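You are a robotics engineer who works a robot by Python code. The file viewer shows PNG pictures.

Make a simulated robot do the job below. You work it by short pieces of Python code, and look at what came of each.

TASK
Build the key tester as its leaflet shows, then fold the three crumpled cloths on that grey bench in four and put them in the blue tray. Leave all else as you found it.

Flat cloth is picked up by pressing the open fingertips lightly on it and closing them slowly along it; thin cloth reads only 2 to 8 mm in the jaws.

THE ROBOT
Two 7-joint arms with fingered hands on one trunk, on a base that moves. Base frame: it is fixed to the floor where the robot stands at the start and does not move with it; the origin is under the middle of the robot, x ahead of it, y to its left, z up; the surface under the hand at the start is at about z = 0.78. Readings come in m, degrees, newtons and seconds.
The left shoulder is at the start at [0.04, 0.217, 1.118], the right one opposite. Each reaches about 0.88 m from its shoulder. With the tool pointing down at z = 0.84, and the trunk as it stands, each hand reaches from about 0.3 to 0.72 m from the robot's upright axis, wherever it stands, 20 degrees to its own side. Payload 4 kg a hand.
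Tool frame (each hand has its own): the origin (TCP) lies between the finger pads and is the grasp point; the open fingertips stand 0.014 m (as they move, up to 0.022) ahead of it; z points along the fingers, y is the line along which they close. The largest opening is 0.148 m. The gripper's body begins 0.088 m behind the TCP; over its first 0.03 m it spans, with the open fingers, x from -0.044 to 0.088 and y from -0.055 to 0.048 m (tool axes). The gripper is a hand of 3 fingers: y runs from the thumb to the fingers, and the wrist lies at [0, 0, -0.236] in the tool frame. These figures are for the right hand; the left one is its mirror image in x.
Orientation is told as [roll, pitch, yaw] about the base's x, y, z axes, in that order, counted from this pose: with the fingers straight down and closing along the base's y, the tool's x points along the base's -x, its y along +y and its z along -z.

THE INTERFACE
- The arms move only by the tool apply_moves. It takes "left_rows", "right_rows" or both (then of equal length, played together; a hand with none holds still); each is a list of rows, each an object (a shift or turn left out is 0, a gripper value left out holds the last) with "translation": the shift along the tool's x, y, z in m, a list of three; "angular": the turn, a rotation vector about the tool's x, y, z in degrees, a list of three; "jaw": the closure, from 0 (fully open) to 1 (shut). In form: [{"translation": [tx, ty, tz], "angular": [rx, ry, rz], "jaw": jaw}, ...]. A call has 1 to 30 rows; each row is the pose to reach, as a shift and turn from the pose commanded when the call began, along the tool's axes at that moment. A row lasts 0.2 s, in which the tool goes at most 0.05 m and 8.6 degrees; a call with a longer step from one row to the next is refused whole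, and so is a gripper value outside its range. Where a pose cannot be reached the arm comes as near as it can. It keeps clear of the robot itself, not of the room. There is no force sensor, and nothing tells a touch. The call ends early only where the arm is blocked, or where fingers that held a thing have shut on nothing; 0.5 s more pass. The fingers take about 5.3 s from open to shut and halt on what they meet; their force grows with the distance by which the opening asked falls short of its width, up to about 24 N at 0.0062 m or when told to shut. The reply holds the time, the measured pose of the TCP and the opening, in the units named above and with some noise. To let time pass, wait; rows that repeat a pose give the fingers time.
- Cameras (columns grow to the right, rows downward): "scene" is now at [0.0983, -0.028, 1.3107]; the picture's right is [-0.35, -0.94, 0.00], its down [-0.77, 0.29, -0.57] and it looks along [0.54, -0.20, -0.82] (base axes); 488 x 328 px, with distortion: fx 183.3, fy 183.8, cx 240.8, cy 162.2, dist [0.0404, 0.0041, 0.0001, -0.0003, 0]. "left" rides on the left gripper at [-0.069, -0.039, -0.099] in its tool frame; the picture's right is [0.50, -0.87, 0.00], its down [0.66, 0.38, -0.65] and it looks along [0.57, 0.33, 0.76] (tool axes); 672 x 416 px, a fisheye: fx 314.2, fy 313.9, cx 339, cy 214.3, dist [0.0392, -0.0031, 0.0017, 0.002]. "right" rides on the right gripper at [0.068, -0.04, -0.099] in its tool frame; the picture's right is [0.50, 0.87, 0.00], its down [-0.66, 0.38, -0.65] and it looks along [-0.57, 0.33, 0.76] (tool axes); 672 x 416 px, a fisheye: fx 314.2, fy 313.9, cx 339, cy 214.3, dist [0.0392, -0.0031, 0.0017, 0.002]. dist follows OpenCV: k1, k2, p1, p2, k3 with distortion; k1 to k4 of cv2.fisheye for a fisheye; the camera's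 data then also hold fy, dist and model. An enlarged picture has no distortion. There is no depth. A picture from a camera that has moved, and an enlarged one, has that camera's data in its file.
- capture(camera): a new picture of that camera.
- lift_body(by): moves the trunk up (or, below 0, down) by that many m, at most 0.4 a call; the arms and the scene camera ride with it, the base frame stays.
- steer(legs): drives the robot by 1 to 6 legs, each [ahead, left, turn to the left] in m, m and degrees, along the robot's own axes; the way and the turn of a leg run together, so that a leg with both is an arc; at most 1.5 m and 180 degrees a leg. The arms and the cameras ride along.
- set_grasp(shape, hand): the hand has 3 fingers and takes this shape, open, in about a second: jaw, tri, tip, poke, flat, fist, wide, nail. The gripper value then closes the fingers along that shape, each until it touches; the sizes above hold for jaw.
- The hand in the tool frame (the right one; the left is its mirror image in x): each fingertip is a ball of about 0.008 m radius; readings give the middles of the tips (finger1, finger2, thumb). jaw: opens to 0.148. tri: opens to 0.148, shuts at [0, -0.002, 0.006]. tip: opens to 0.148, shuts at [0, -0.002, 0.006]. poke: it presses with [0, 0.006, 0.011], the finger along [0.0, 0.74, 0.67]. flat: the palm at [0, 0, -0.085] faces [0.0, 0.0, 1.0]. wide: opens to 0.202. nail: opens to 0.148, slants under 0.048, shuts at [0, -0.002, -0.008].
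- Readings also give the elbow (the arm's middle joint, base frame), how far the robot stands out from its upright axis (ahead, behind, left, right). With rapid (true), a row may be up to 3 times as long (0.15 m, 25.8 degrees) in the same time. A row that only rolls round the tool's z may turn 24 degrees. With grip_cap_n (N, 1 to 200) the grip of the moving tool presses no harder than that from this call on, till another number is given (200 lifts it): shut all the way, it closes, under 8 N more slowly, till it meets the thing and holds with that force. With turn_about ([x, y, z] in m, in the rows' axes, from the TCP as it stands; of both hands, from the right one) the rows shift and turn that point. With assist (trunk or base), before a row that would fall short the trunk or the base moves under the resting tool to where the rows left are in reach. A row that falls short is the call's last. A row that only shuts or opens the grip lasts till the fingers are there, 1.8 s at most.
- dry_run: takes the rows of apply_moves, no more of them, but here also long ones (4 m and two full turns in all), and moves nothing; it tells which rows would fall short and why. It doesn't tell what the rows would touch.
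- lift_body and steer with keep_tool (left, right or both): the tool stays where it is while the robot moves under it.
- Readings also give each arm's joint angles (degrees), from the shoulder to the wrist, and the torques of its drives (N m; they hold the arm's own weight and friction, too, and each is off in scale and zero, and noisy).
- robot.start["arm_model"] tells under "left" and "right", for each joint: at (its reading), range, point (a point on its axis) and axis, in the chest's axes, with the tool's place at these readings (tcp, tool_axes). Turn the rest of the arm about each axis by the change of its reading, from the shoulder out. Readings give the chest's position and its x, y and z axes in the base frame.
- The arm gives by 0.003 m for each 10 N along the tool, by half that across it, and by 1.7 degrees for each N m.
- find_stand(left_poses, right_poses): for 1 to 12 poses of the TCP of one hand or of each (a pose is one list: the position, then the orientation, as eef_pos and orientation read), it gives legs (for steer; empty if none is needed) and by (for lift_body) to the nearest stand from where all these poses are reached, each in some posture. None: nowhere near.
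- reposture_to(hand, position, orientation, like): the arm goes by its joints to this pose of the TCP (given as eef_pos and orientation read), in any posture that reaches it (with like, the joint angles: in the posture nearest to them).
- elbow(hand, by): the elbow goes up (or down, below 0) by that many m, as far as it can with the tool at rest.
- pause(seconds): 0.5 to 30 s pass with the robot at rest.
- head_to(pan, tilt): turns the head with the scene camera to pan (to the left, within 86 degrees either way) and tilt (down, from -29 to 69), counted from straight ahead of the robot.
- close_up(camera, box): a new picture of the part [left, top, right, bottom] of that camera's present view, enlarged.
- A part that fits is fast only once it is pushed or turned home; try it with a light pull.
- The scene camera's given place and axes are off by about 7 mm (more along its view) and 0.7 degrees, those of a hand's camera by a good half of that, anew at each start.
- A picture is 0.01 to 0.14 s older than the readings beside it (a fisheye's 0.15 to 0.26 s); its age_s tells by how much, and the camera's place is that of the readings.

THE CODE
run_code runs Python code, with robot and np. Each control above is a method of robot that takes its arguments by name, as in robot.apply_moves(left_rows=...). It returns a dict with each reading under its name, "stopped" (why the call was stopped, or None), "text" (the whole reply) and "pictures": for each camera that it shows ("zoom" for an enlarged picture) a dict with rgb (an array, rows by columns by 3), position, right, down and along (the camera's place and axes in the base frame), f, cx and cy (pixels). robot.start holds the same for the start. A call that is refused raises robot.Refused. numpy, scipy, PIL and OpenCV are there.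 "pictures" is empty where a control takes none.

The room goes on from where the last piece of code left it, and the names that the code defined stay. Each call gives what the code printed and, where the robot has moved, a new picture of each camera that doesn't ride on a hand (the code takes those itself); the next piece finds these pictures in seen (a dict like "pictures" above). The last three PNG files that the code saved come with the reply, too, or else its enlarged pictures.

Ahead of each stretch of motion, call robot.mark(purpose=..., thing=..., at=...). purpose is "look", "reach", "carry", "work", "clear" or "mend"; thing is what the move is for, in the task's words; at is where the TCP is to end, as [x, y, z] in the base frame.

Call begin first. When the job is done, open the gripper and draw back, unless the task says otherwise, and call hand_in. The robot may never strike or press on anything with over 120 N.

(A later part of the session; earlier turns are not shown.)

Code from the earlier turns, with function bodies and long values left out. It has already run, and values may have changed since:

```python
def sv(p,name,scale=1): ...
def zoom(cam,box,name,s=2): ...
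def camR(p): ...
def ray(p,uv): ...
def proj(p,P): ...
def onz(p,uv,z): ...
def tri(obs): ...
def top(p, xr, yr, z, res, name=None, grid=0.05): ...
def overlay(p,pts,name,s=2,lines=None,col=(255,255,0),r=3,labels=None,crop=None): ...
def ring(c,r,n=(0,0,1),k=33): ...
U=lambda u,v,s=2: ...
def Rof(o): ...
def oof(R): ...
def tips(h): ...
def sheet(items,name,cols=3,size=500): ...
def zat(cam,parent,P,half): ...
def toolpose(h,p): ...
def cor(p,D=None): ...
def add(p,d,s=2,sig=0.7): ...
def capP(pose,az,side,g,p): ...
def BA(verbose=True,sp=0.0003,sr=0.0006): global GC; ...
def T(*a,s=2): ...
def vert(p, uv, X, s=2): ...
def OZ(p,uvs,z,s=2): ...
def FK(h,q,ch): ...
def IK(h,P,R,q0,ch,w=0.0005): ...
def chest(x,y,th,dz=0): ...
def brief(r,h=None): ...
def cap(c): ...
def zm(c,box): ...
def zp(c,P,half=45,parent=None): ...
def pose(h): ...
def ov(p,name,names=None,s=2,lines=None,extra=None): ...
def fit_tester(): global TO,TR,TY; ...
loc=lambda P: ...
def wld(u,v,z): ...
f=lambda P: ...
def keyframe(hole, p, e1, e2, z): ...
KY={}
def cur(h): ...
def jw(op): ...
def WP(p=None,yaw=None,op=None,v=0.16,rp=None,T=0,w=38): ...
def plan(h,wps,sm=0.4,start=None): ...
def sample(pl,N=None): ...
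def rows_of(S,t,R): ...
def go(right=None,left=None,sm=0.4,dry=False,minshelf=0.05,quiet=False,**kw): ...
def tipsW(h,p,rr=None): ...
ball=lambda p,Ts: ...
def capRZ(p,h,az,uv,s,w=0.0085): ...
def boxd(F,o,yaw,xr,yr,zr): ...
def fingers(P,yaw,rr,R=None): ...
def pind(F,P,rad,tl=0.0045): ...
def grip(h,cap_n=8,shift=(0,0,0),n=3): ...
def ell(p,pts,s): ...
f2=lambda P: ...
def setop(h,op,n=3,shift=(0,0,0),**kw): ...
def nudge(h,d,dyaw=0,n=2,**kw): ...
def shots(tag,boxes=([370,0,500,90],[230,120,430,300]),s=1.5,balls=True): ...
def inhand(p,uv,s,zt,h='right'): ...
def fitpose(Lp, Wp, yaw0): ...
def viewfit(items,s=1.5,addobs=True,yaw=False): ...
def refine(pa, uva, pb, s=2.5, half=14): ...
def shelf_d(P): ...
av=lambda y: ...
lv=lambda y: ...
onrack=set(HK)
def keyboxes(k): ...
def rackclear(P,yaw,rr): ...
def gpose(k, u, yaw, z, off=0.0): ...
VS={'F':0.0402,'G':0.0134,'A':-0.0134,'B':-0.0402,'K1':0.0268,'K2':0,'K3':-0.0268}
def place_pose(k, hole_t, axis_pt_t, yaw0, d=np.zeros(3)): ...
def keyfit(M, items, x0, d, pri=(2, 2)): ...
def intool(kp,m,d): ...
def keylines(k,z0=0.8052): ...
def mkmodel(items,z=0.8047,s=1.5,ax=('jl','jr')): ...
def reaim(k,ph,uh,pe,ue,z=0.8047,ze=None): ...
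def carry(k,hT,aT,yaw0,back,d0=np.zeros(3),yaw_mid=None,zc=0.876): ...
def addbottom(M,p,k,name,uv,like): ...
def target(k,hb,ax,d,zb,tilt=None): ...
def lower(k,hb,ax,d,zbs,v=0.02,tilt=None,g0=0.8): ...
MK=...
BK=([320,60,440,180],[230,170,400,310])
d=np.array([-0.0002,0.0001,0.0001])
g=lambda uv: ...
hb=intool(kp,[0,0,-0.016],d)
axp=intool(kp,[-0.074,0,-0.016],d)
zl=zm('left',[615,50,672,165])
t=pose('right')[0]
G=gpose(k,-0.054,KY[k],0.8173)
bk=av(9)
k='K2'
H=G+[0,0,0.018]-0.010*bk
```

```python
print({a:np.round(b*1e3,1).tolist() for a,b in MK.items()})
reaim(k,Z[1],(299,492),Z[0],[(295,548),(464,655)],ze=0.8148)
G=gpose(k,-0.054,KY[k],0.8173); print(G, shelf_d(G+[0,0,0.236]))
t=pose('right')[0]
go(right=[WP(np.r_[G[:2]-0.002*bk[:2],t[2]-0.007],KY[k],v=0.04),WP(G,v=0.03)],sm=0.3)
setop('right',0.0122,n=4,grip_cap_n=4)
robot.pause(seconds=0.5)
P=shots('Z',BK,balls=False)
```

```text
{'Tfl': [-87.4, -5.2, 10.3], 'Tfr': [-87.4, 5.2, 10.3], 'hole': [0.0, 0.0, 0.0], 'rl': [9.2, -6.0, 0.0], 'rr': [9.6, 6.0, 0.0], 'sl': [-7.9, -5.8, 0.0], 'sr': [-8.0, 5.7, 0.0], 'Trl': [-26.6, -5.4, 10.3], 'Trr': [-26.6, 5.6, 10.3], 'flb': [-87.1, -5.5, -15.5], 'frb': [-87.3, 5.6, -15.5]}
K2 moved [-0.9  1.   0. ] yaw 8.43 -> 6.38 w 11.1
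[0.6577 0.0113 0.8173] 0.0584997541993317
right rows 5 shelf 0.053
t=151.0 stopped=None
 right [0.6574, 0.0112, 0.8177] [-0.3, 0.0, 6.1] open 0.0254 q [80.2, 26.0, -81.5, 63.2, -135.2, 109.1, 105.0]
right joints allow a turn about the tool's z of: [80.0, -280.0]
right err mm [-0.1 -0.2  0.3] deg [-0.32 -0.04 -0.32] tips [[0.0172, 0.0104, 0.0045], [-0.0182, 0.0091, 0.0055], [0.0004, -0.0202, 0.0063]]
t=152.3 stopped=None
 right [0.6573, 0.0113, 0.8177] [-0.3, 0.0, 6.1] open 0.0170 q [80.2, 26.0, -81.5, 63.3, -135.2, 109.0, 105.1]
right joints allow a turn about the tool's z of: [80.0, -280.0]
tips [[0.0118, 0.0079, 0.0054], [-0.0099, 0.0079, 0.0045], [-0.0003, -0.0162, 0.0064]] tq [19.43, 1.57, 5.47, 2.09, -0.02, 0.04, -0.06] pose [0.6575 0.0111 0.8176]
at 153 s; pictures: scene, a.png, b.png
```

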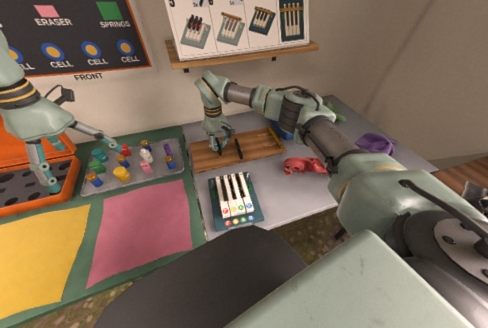

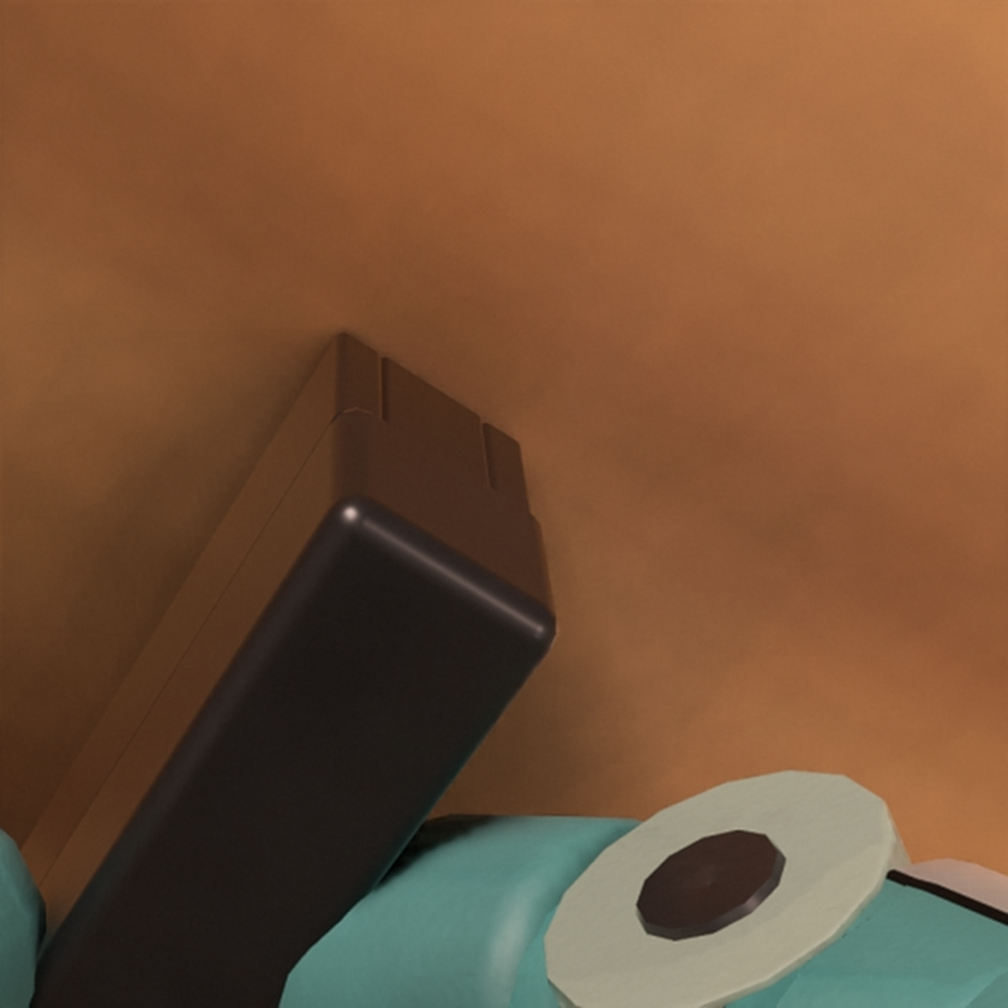

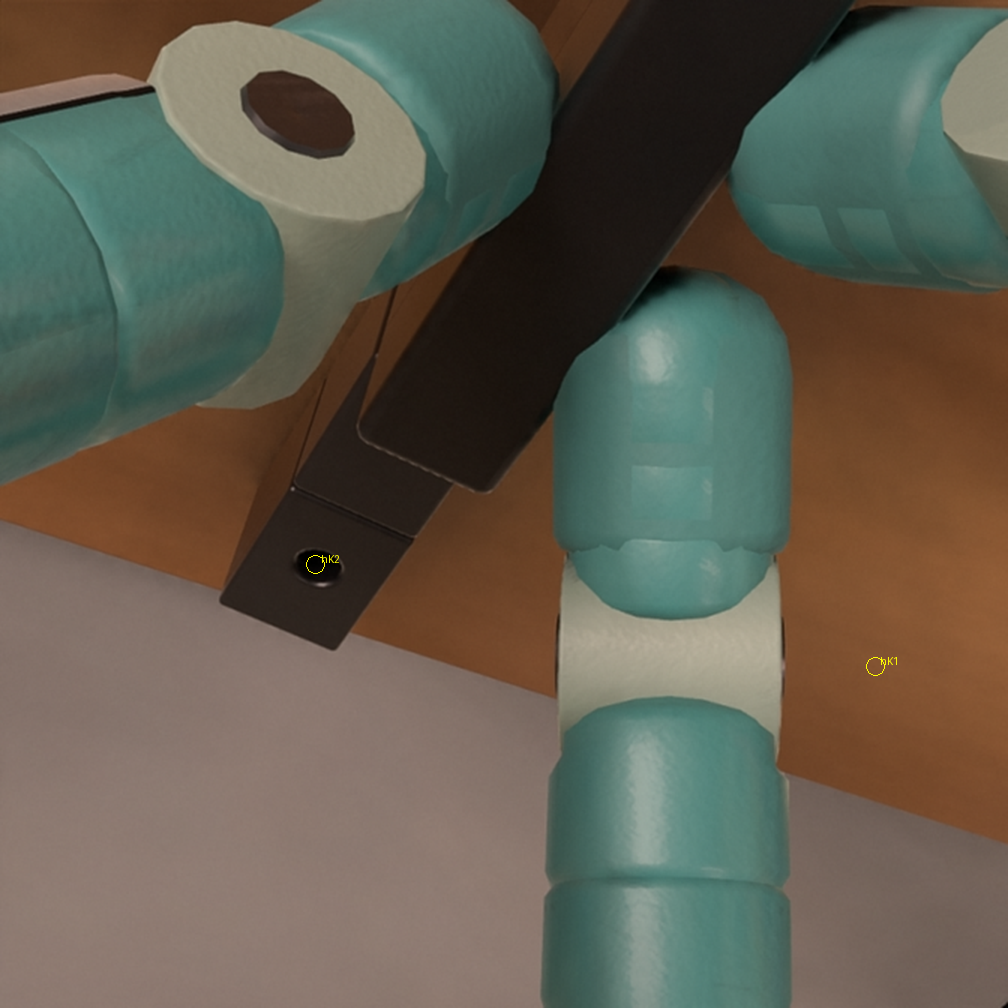

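```python
_,hT,aT=mkmodel([(Z[0],dict(Tfl=(348,508),Tfr=(546,630))),(Z[1],dict(hole=(318,567)))],ax=('Tfl','Tfr'))
def carry2(k,hT,aT,yaw0,back,d0=np.zeros(3),zc=0.887):
    P,yw=place_pose(k,hT,aT,yaw0,d=d0); P[2]=0.8275+0.016+0.0045+hT[2]; t=pose('right')[0]
    robot.mark(purpose='carry',thing='black key',at=(P-[0,0,0.021]).tolist())
    go(right=[WP(t-0.002*back+[0,0,0.010],v=0.04),WP(t-0.025*back+[0,0,0.030],v=0.08),WP(np.r_[(t-0.07*back)[:2],zc-0.004],v=0.12),WP(np.r_[P[:2],zc],yw,v=0.14,w=41),WP(P,yw,v=0.04)])
    robot.pause(seconds=0.5)
carry2(k,hT,aT,5,av(9),d0=np.array([-0.0002,0.0001,0.0001]))
P=shots('Z',BK,balls=False)
```

```text
{'Tfl': [-88.0, -5.5, 10.3], 'Tfr': [-87.6, 5.5, 10.3], 'hole': [0.0, 0.0, 0.0]}
right rows 17 shelf 0.054
t=156.6 stopped=None
 right [0.4347, -0.0188, 0.8615] [0.2, 0.3, 4.4] open 0.0170 q [76.7, 40.5, -76.4, 124.0, -138.6, 123.4, 144.1]
right joints allow a turn about the tool's z of: [50.0, -340.0]
right err mm [-0.1 -0.8  0.5] deg [0.17 0.28 0.11] tips [[0.0118, 0.0079, 0.0054], [-0.0099, 0.0079, 0.0045], [-0.0003, -0.0162, 0.0064]]
at 157 s; pictures: scene, a.png, b.png
```

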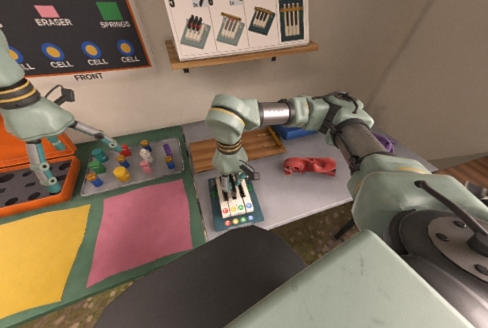

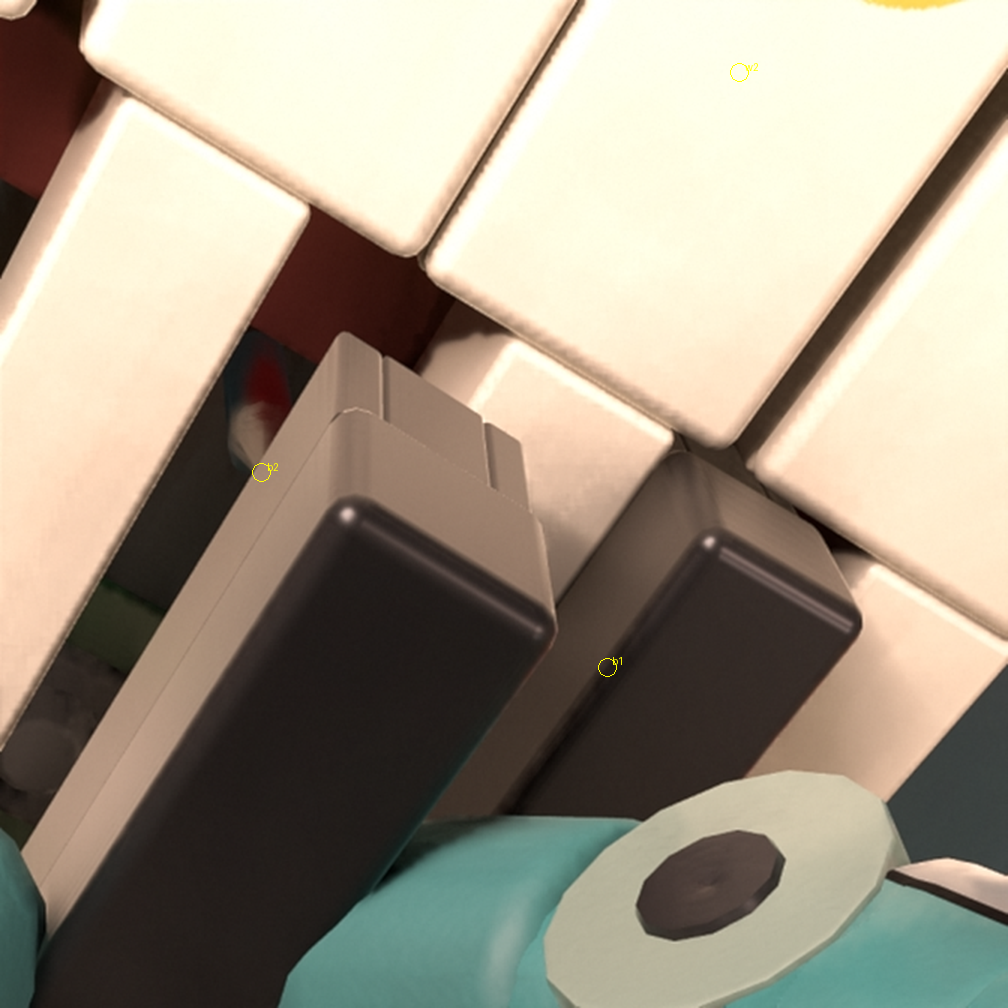

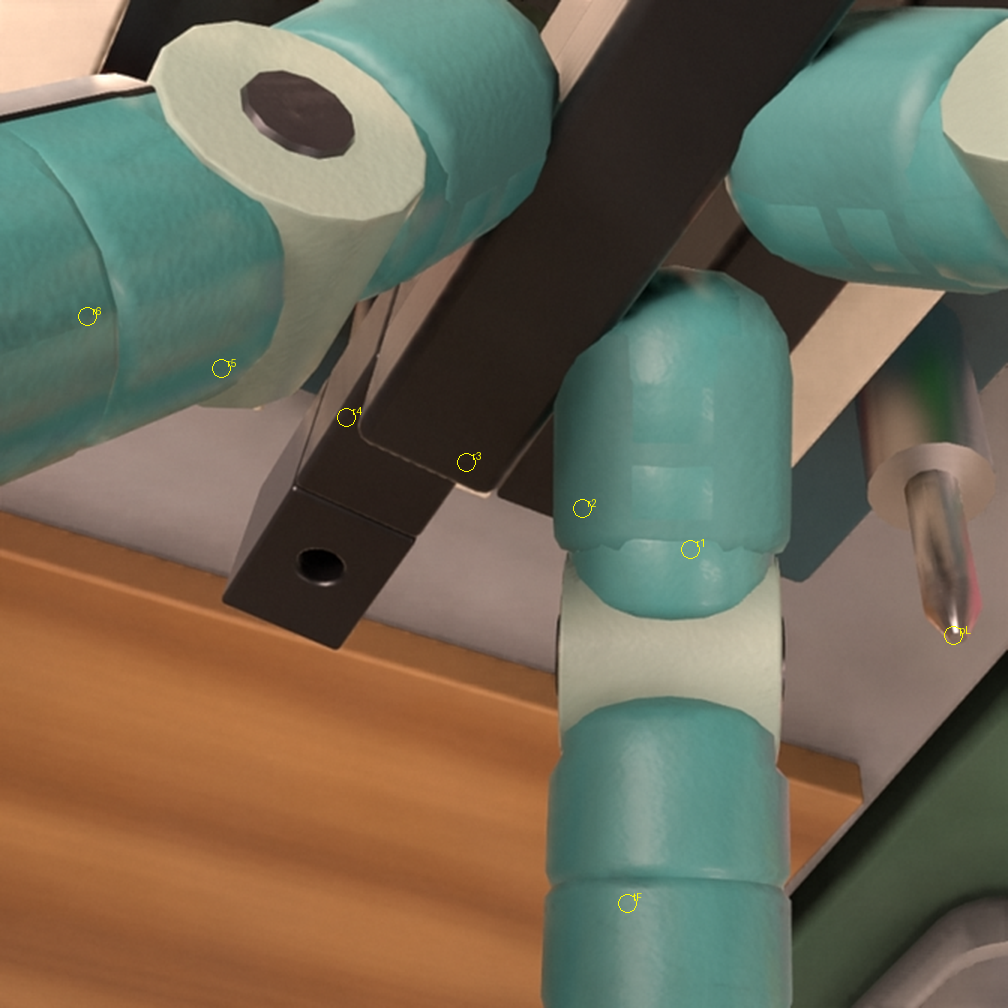

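```python
d=np.array([-0.0002,0.0001,0.0001])
items=[(Z[0],1.5,4,dict(Tfl=(346,510),Tfr=(545,630),flb=(342,331),frb=(520,441))),(Z[1],1.5,3,dict(hole=(321,566),rl=(222,601),rr=(337,650),sl=(297,487),sr=(416,539),Trl=(360,437),Trr=(492,495)))]
x,kp=keyfit(MK,items,[0,VS[k],0.848,0,0,0],d,pri=(4,2))
print('front bottom',np.round(kp([-0.074,0,-0.016])*1e3,1),'hole bottom',np.round(kp([0,0,-0.016])*1e3,1))
# gap edges at front
for uv in [(310,207),(520,338)]: print(np.round(loc(OZ(Z[0],[uv],0.8205,1.5)[0])*1e3,1))
```

```text
hole uvz mm [ -0.9  -0.3 848.2] rpy [ 4.54  0.52 -0.12] sd [0.31 0.2  0.37] [0.64 0.41 0.21] maxres 1.1
front bottom [-75.    1.1 832.9] hole bottom [ -1.1   1.  832.2]
[-90.   -6.5 820.5]
[-89.9   7.9 820.5]
at 157 s; pictures: none, as the robot has not moved
```

```python
hb=intool(kp,[0,0,-0.016],d); axp=intool(kp,[-0.074,0,-0.016],d)
lower(k,hb,axp,d,[0.8285,0.8118],tilt=[-0.8*x[3],-0.6*x[4]])
robot.pause(seconds=0.5)
P=shots('Z2',BK,balls=False)
```

```text
t=158.2 stopped=None
 right [0.4359, -0.0182, 0.8577] [-3.5, -0.3, 4.4] open 0.0170 q [78.6, 38.3, -79.7, 122.8, -140.3, 125.9, 144.2]
right joints allow a turn about the tool's z of: [50.0, -340.0]
right err mm [ 0.6 -0.2  0.9] deg [-0.03 -0.31 -0.18] tips [[0.0118, 0.0079, 0.0054], [-0.0099, 0.0079, 0.0045], [-0.0003, -0.0162, 0.0064]]
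  hole bottom now [  0.8  -0.5 829.6] axis pt [-73.2  -0.3 829.5]
t=159.8 stopped=None
 right [0.4352, -0.0177, 0.8396] [-3.5, -0.3, 4.4] open 0.0170 q [76.4, 38.2, -80.6, 122.5, -142.0, 124.2, 144.8]
right joints allow a turn about the tool's z of: [40.0, -340.0]
right err mm [-0.5  0.4 -0.3] deg [ 0.01  0.01 -0.06] tips [[0.0118, 0.0079, 0.0054], [-0.0099, 0.0079, 0.0045], [-0.0003, -0.0162, 0.0064]]
  hole bottom now [ -0.1   0.1 811.5] axis pt [-74.1   0.3 811.4]
at 160 s; pictures: scene, a.png, b.png
```

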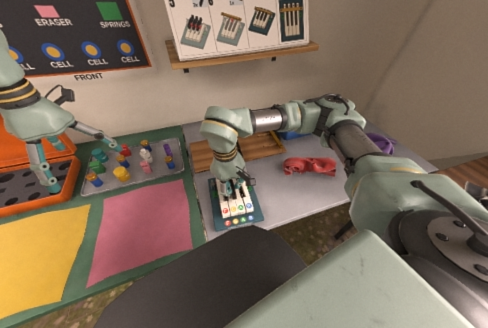

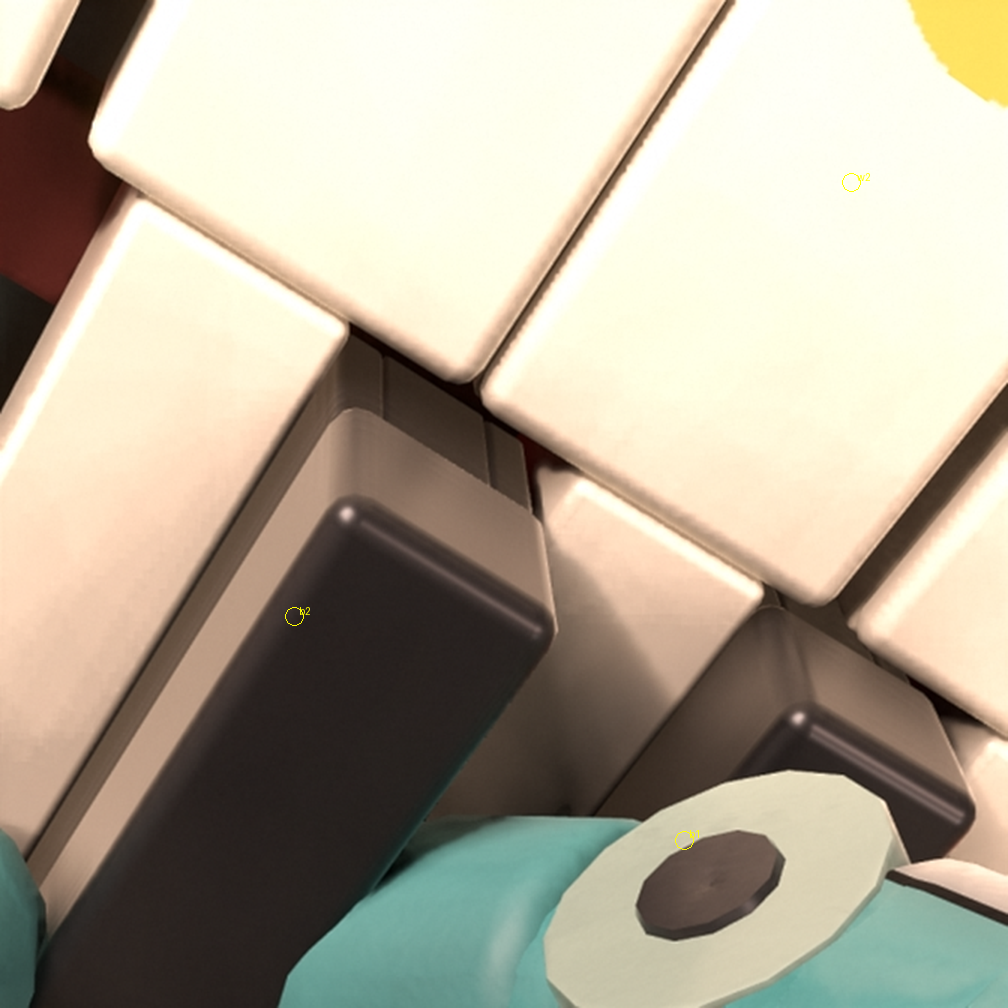

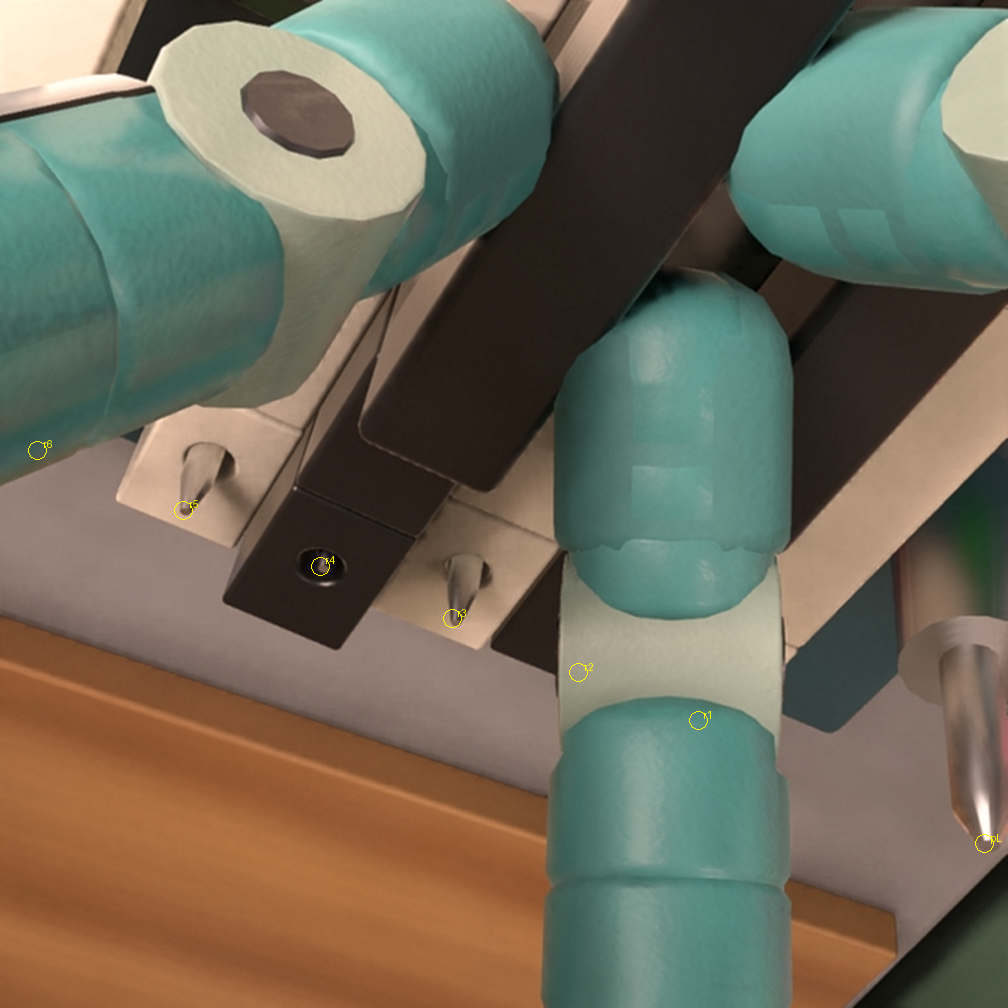

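```python
t=pose('right')[0]
robot.mark(purpose='clear',thing='black key',at=(t+[0,0,0.04]).tolist())
go(right=[WP(op=0.0215),WP(T=0.4),WP(t+[0,0,0.04],5,v=0.07)])
onrack.discard('K2')
P=shots('Z3',([200,60,460,320],),balls=False)
k='K3'; G=gpose(k,-0.054,KY[k],0.8173); print(G, shelf_d(G+[0,0,0.236+0.018]))
robot.mark(purpose='reach',thing='black key',at=G.tolist())
H=G+[0,0,0.018]
go(right=[WP(G-0.05*bk+[0,0,0.05],KY[k]-8,op=0.025,v=0.15,w=41),WP(H,KY[k],v=0.07)])
robot.pause(seconds=0.5)
import shutil; shutil.copy('a.png','c.png')
P=shots('Z',BK,balls=False)
```

```text
right rows 9 shelf 0.259
t=162.7 stopped=None
 right [0.4352, -0.0178, 0.8791] [0.0, 0.1, 5.4] open 0.0208 q [79.1, 40.1, -75.9, 124.0, -137.1, 125.1, 142.9]
right joints allow a turn about the tool's z of: [50.0, -330.0]
right err mm [-0.  -0.1 -0.4] deg [-0.03  0.03  0.42] tips [[0.0156, 0.0089, 0.0066], [-0.0158, 0.0079, 0.0052], [0.0004, -0.0188, 0.007]]
[ 0.657  -0.0758  0.8173] 0.059136673520901836
right rows 28 shelf 0.059
t=168.9 stopped=None
 right [0.657, -0.0771, 0.8344] [-0.1, -0.1, -174.2] open 0.0259 q [93.6, 38.2, -105.8, 73.1, -111.0, 92.8, -70.1]
right joints allow a turn about the tool's z of: [260.0, -100.0]
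right err mm [ 0.9 -0.9 -1. ] deg [-0.18 -0.02 -0.3 ] tips [[0.0187, 0.0102, 0.0063], [-0.018, 0.0108, 0.0056], [0.0, -0.0196, 0.0046]]
at 169 s; pictures: scene, c.png, a.png, b.png
```

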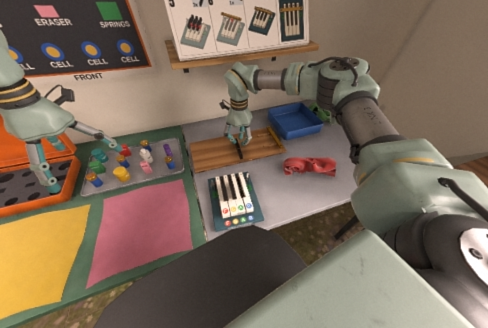

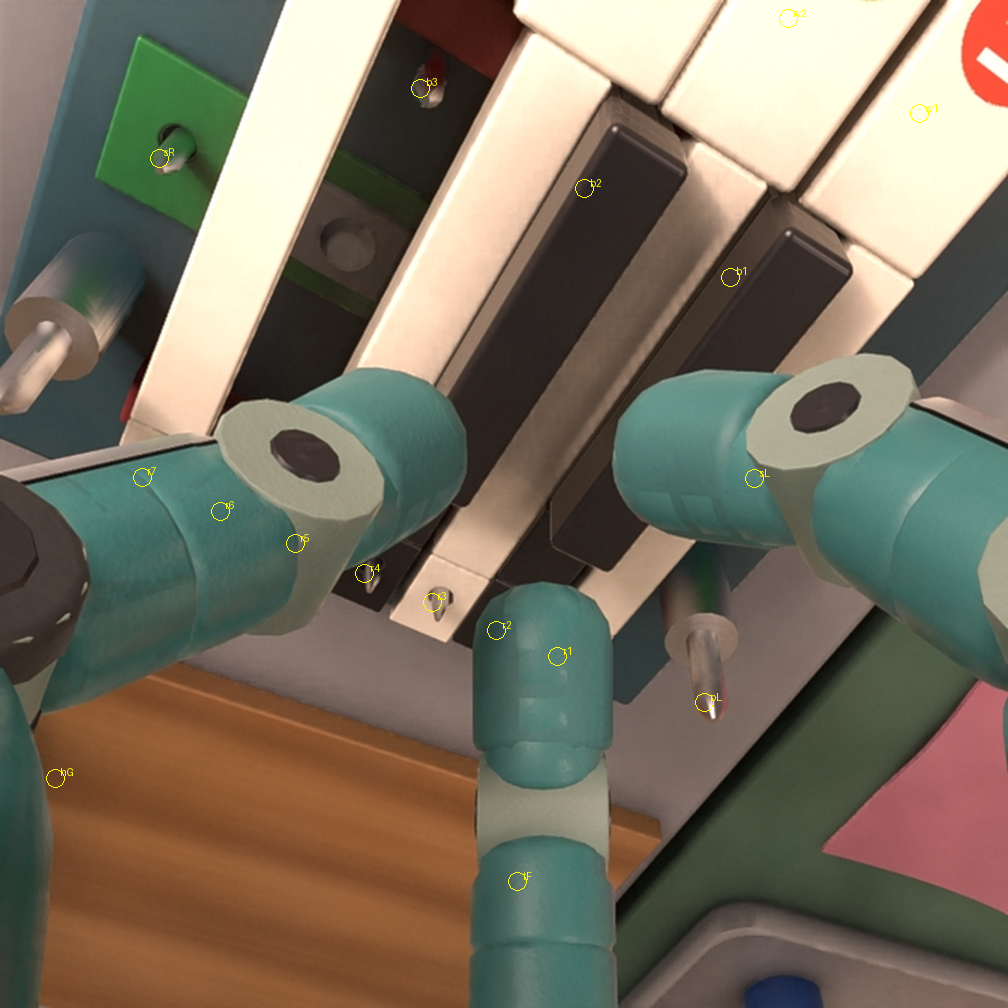

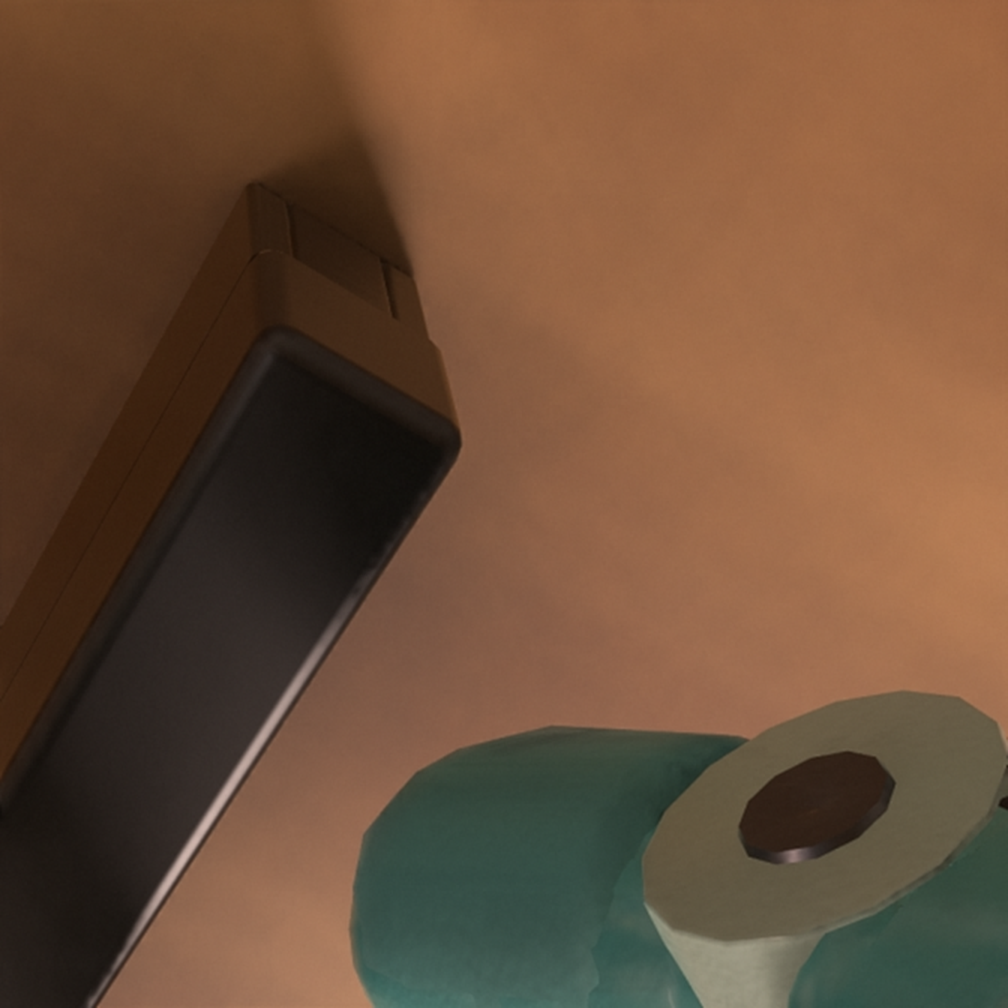

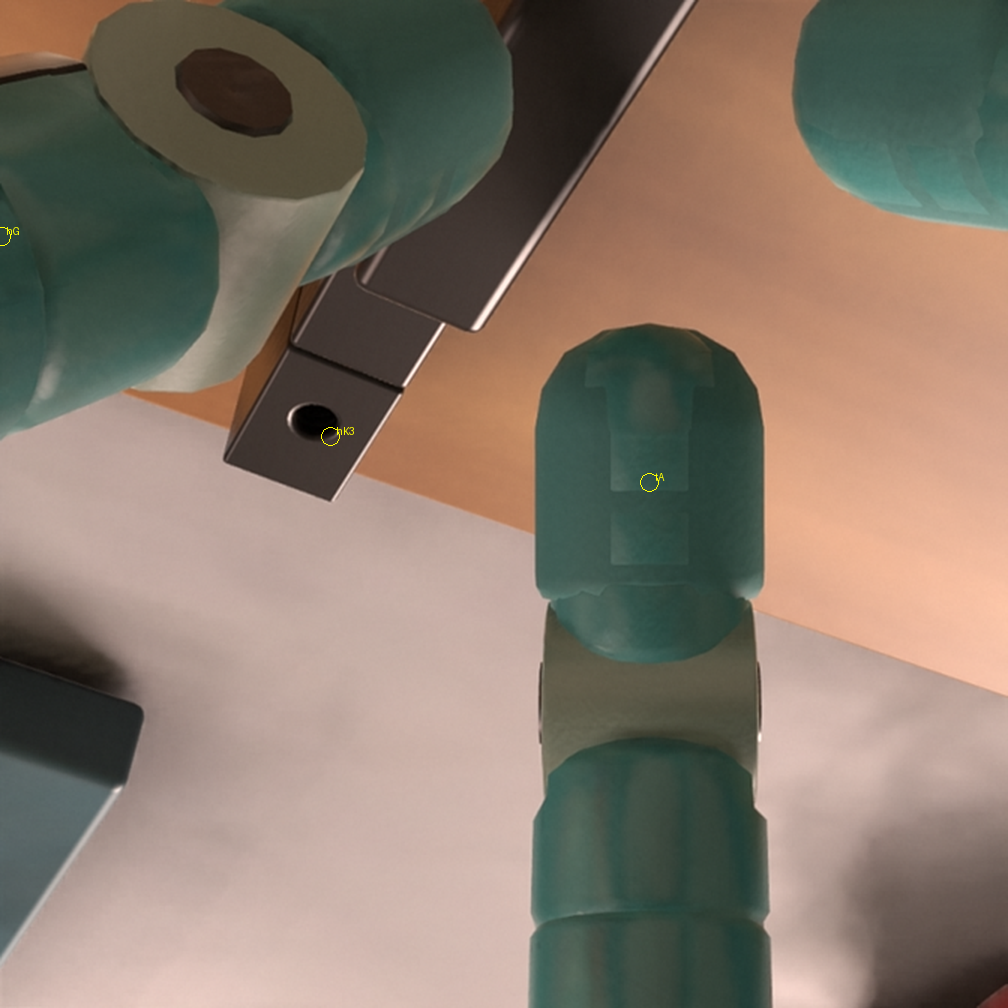

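```python
reaim(k,Z[1],(314,422),Z[0],[(274,338),(452,437)],ze=0.8148)
G=gpose(k,-0.054,KY[k],0.8173); print(G, shelf_d(G+[0,0,0.236]))
t=pose('right')[0]
go(right=[WP(np.r_[G[:2],t[2]-0.005],KY[k],v=0.04),WP(G,v=0.03)],sm=0.3)
setop('right',0.0122,n=4,grip_cap_n=4)
robot.pause(seconds=0.5)
P=shots('Z',BK,balls=False)
```

```text
K3 moved [0.8 2.3 0. ] yaw 186.13 -> 186.37 w 10.4
[ 0.6578 -0.0733  0.8173] 0.06876532752210714
right rows 5 shelf 0.059
t=170.9 stopped=None
 right [0.6565, -0.0733, 0.8175] [-0.1, -0.2, -173.7] open 0.0259 q [91.7, 37.5, -105.6, 72.3, -111.2, 91.1, -69.8]
right joints allow a turn about the tool's z of: [260.0, -100.0]
right err mm [-0.4  0.4  0.2] deg [-0.19 -0.11 -0.05] tips [[0.0187, 0.0102, 0.0063], [-0.018, 0.0108, 0.0056], [0.0, -0.0196, 0.0046]]
t=172.3 stopped=None
 right [0.6565, -0.0735, 0.8174] [-0.1, -0.2, -173.7] open 0.0198 q [91.7, 37.5, -105.6, 72.3, -111.2, 91.1, -69.7]
right joints allow a turn about the tool's z of: [260.0, -100.0]
tips [[0.0123, 0.0081, 0.0048], [-0.0119, 0.0079, 0.0051], [0.0003, -0.0177, 0.0044]] tq [18.27, 0.36, 6.17, 0.53, -0.05, 0.08, -0.1] pose [ 0.6573 -0.0732  0.8174]
at 173 s; pictures: scene, a.png, b.png
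```

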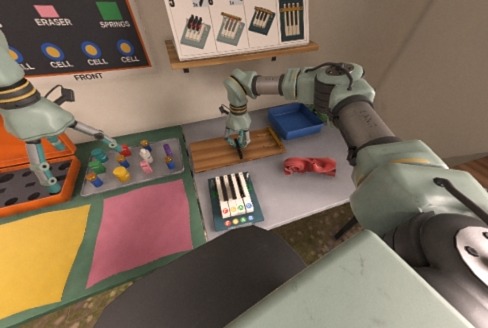

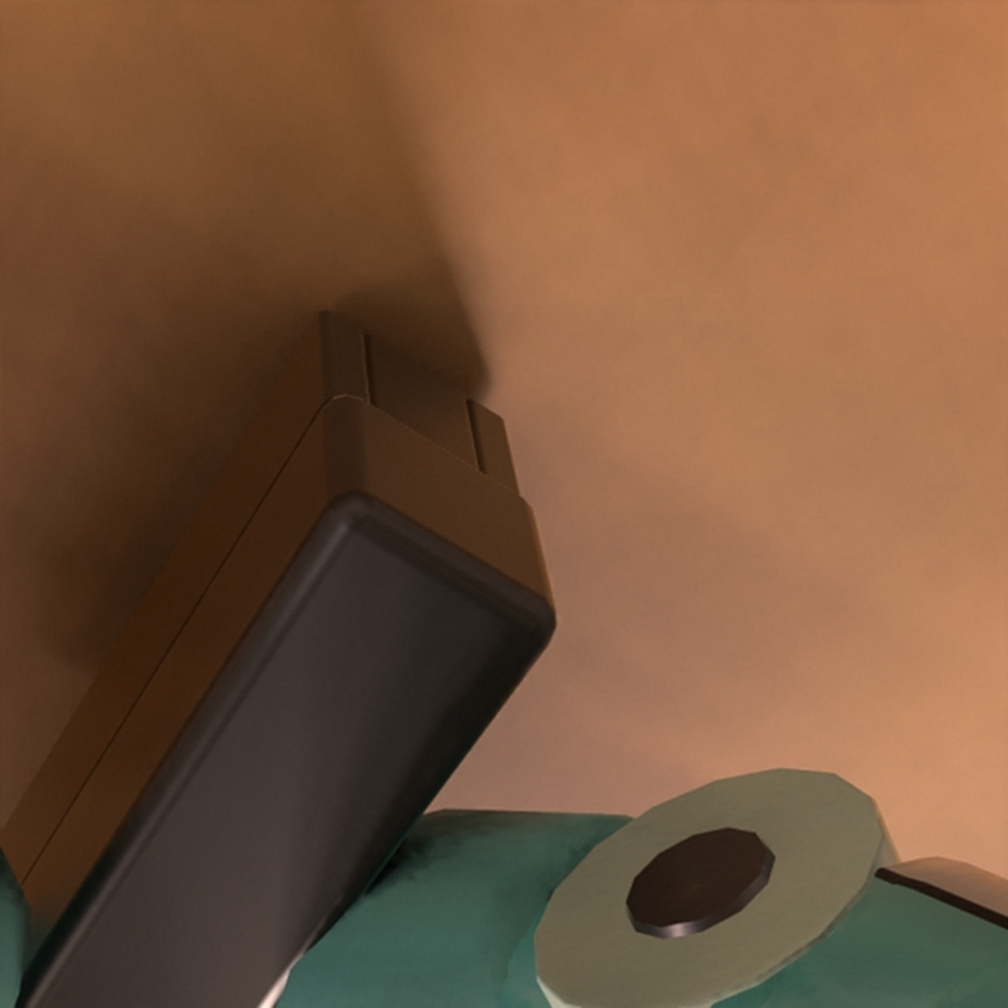

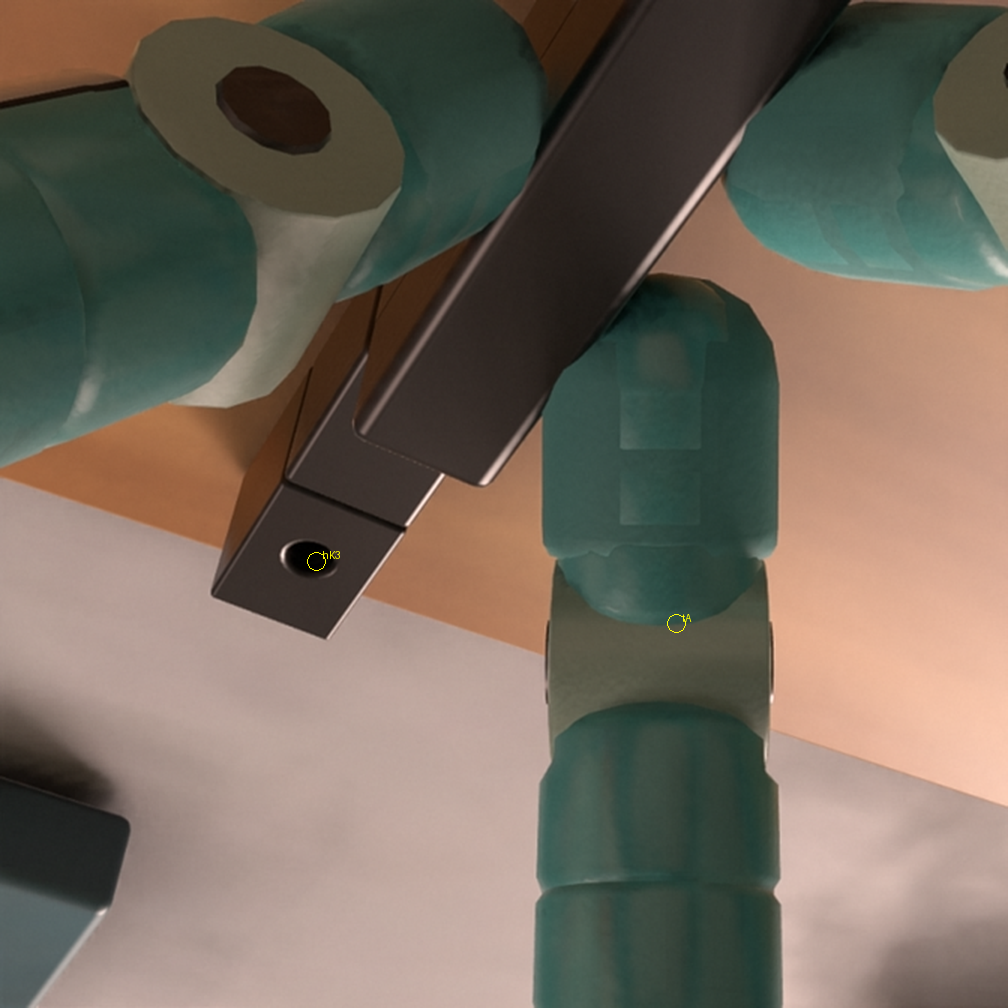

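```python
_,hT,aT=mkmodel([(Z[0],dict(Tfl=(350,503),Tfr=(546,616))),(Z[1],dict(hole=(309,559)))],ax=('Tfl','Tfr'))
carry(k,hT,aT,5,av(9),d0=np.array([-0.0002,0.0001,0.0001]),zc=0.887,yaw_mid=175)
P=shots('Z',BK,balls=False)
```

```text
{'Tfl': [-87.4, -5.3, 10.3], 'Tfr': [-87.4, 5.3, 10.3], 'hole': [0.0, 0.0, 0.0]}
right rows 32 shelf 0.063
t=180.2 stopped=None
 right [0.4367, -0.0454, 0.8601] [-0.3, 0.2, 5.3] open 0.0196 q [76.8, 44.8, -76.9, 126.1, -137.7, 122.4, 141.8]
right joints allow a turn about the tool's z of: [50.0, -340.0]
right err mm [-1.1 -1.5 -0.7] deg [-0.31  0.19  0.47] tips [[0.0105, 0.0076, 0.0054], [-0.0119, 0.0079, 0.0051], [0.0003, -0.0177, 0.0044]]
at 181 s; pictures: scene, a.png, b.png
```

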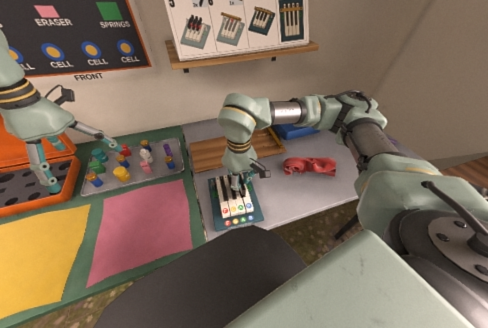

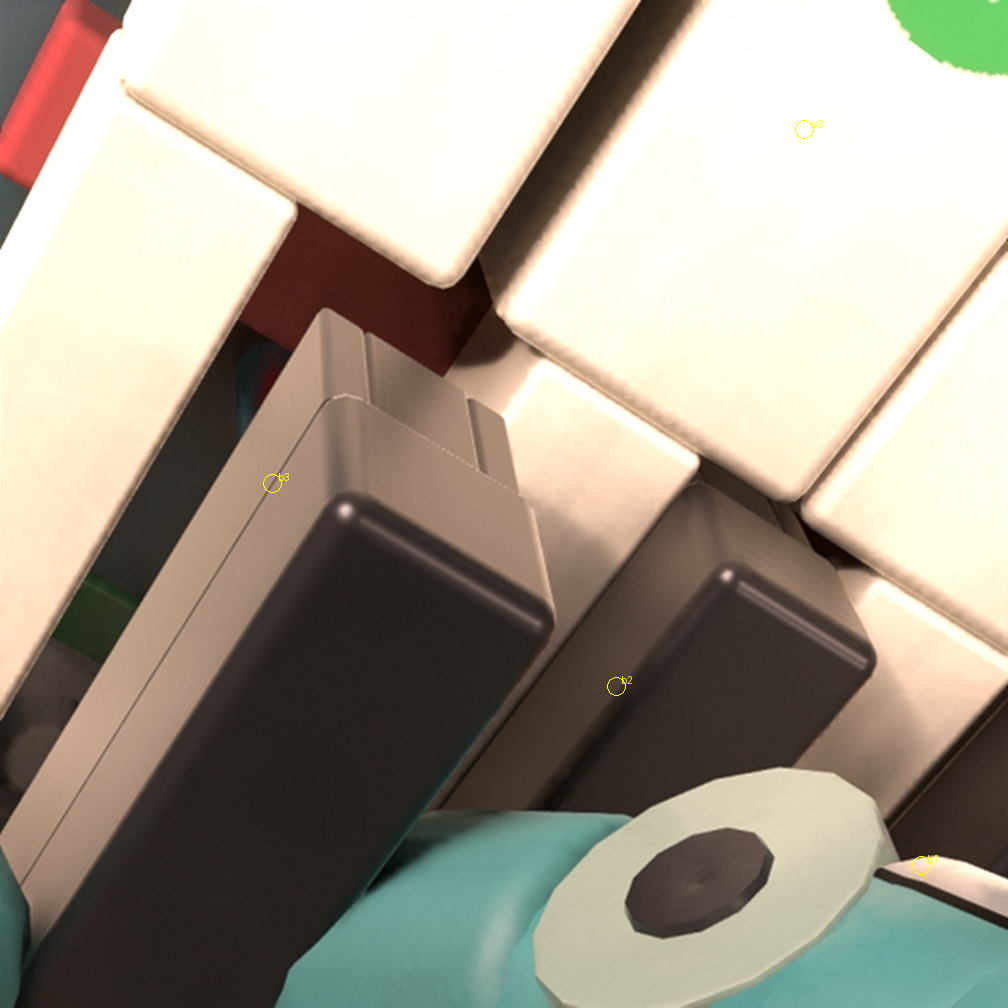

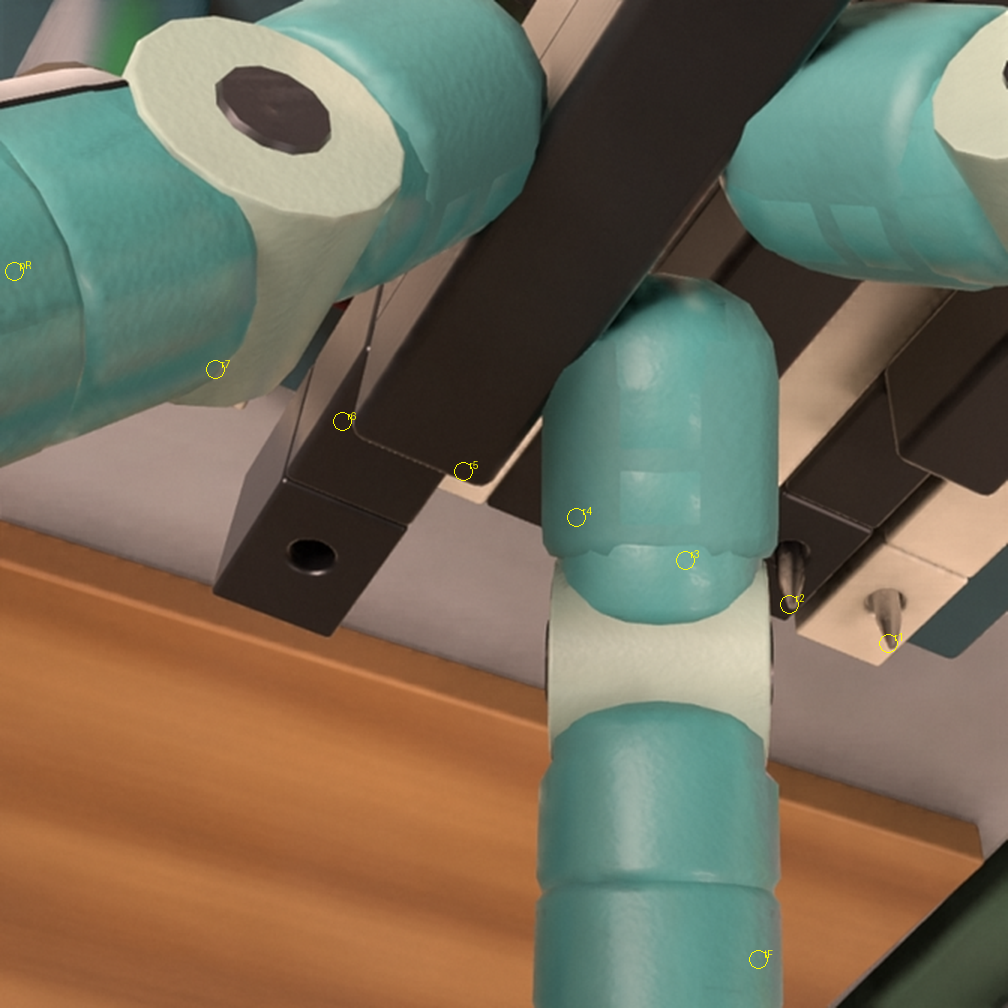

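```python
d=viewfit([(Z[1],dict(r1=(891,647),r2=(792,607)))],addobs=False)
items=[(Z[0],1.5,4,dict(Tfl=(345,506),Tfr=(545,623),flb=(322,307),frb=(503,414))),(Z[1],1.5,3,dict(hole=(312,557),rl=(213,594),rr=(331,637),sl=(287,479),sr=(408,525),Trl=(355,431),Trr=(487,488)))]
d=np.array([-0.0002,0.0001,0.0001])*0.5+d*0.5
x,kp=keyfit(MK,items,[0,VS[k],0.848,0,0,0],d,pri=(4,2))
print('front bottom',np.round(kp([-0.074,0,-0.016])*1e3,1),'hole bottom',np.round(kp([0,0,-0.016])*1e3,1))
hb=intool(kp,[0,0,-0.016],d); axp=intool(kp,[-0.074,0,-0.016],d)
assert abs(x[3])<7 and abs(x[4])<3
lower(k,hb,axp,d,[0.8285,0.8118],tilt=[-0.8*x[3],-0.6*x[4]])
robot.pause(seconds=0.5)
P=shots('Z2',BK,balls=False)
```

```text
view offset mm [0.17 0.45 0.14] rms mm 0.04
hole uvz mm [ -1.7 -27.8 846.9] rpy [1.18 1.13 0.69] sd [0.3  0.2  0.38] [0.61 0.4  0.2 ] maxres 0.7
front bottom [-76.  -28.4 832.4] hole bottom [ -2.  -27.5 830.9]
t=181.5 stopped=None
 right [0.4386, -0.0435, 0.8572] [-1.0, -0.6, 4.7] open 0.0196 q [77.0, 44.1, -77.8, 126.0, -139.2, 122.9, 142.7]
right joints allow a turn about the tool's z of: [50.0, -340.0]
right err mm [0.4 0.  0.4] deg [ 0.2  -0.21  0.03] tips [[0.0105, 0.0076, 0.0054], [-0.0119, 0.0079, 0.0051], [0.0003, -0.0177, 0.0044]]
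  hole bottom now [  0.5   0.1 829. ] axis pt [-73.5   0.1 829.4]
t=183.2 stopped=None
 right [0.4378, -0.0435, 0.8404] [-1.1, -0.6, 4.2] open 0.0192 q [74.8, 44.1, -78.5, 125.6, -140.8, 121.4, 143.6]
right joints allow a turn about the tool's z of: [50.0, -340.0]
right err mm [-0.6  0.2  0.5] deg [-0.03  0.08 -0.5 ] tips [[0.0105, 0.0076, 0.0054], [-0.0107, 0.0082, 0.0041], [0.0003, -0.0177, 0.0044]]
  hole bottom now [ -0.5  -0.2 812.2] axis pt [-74.5   0.4 812.7]
at 184 s; pictures: scene, a.png, b.png
```

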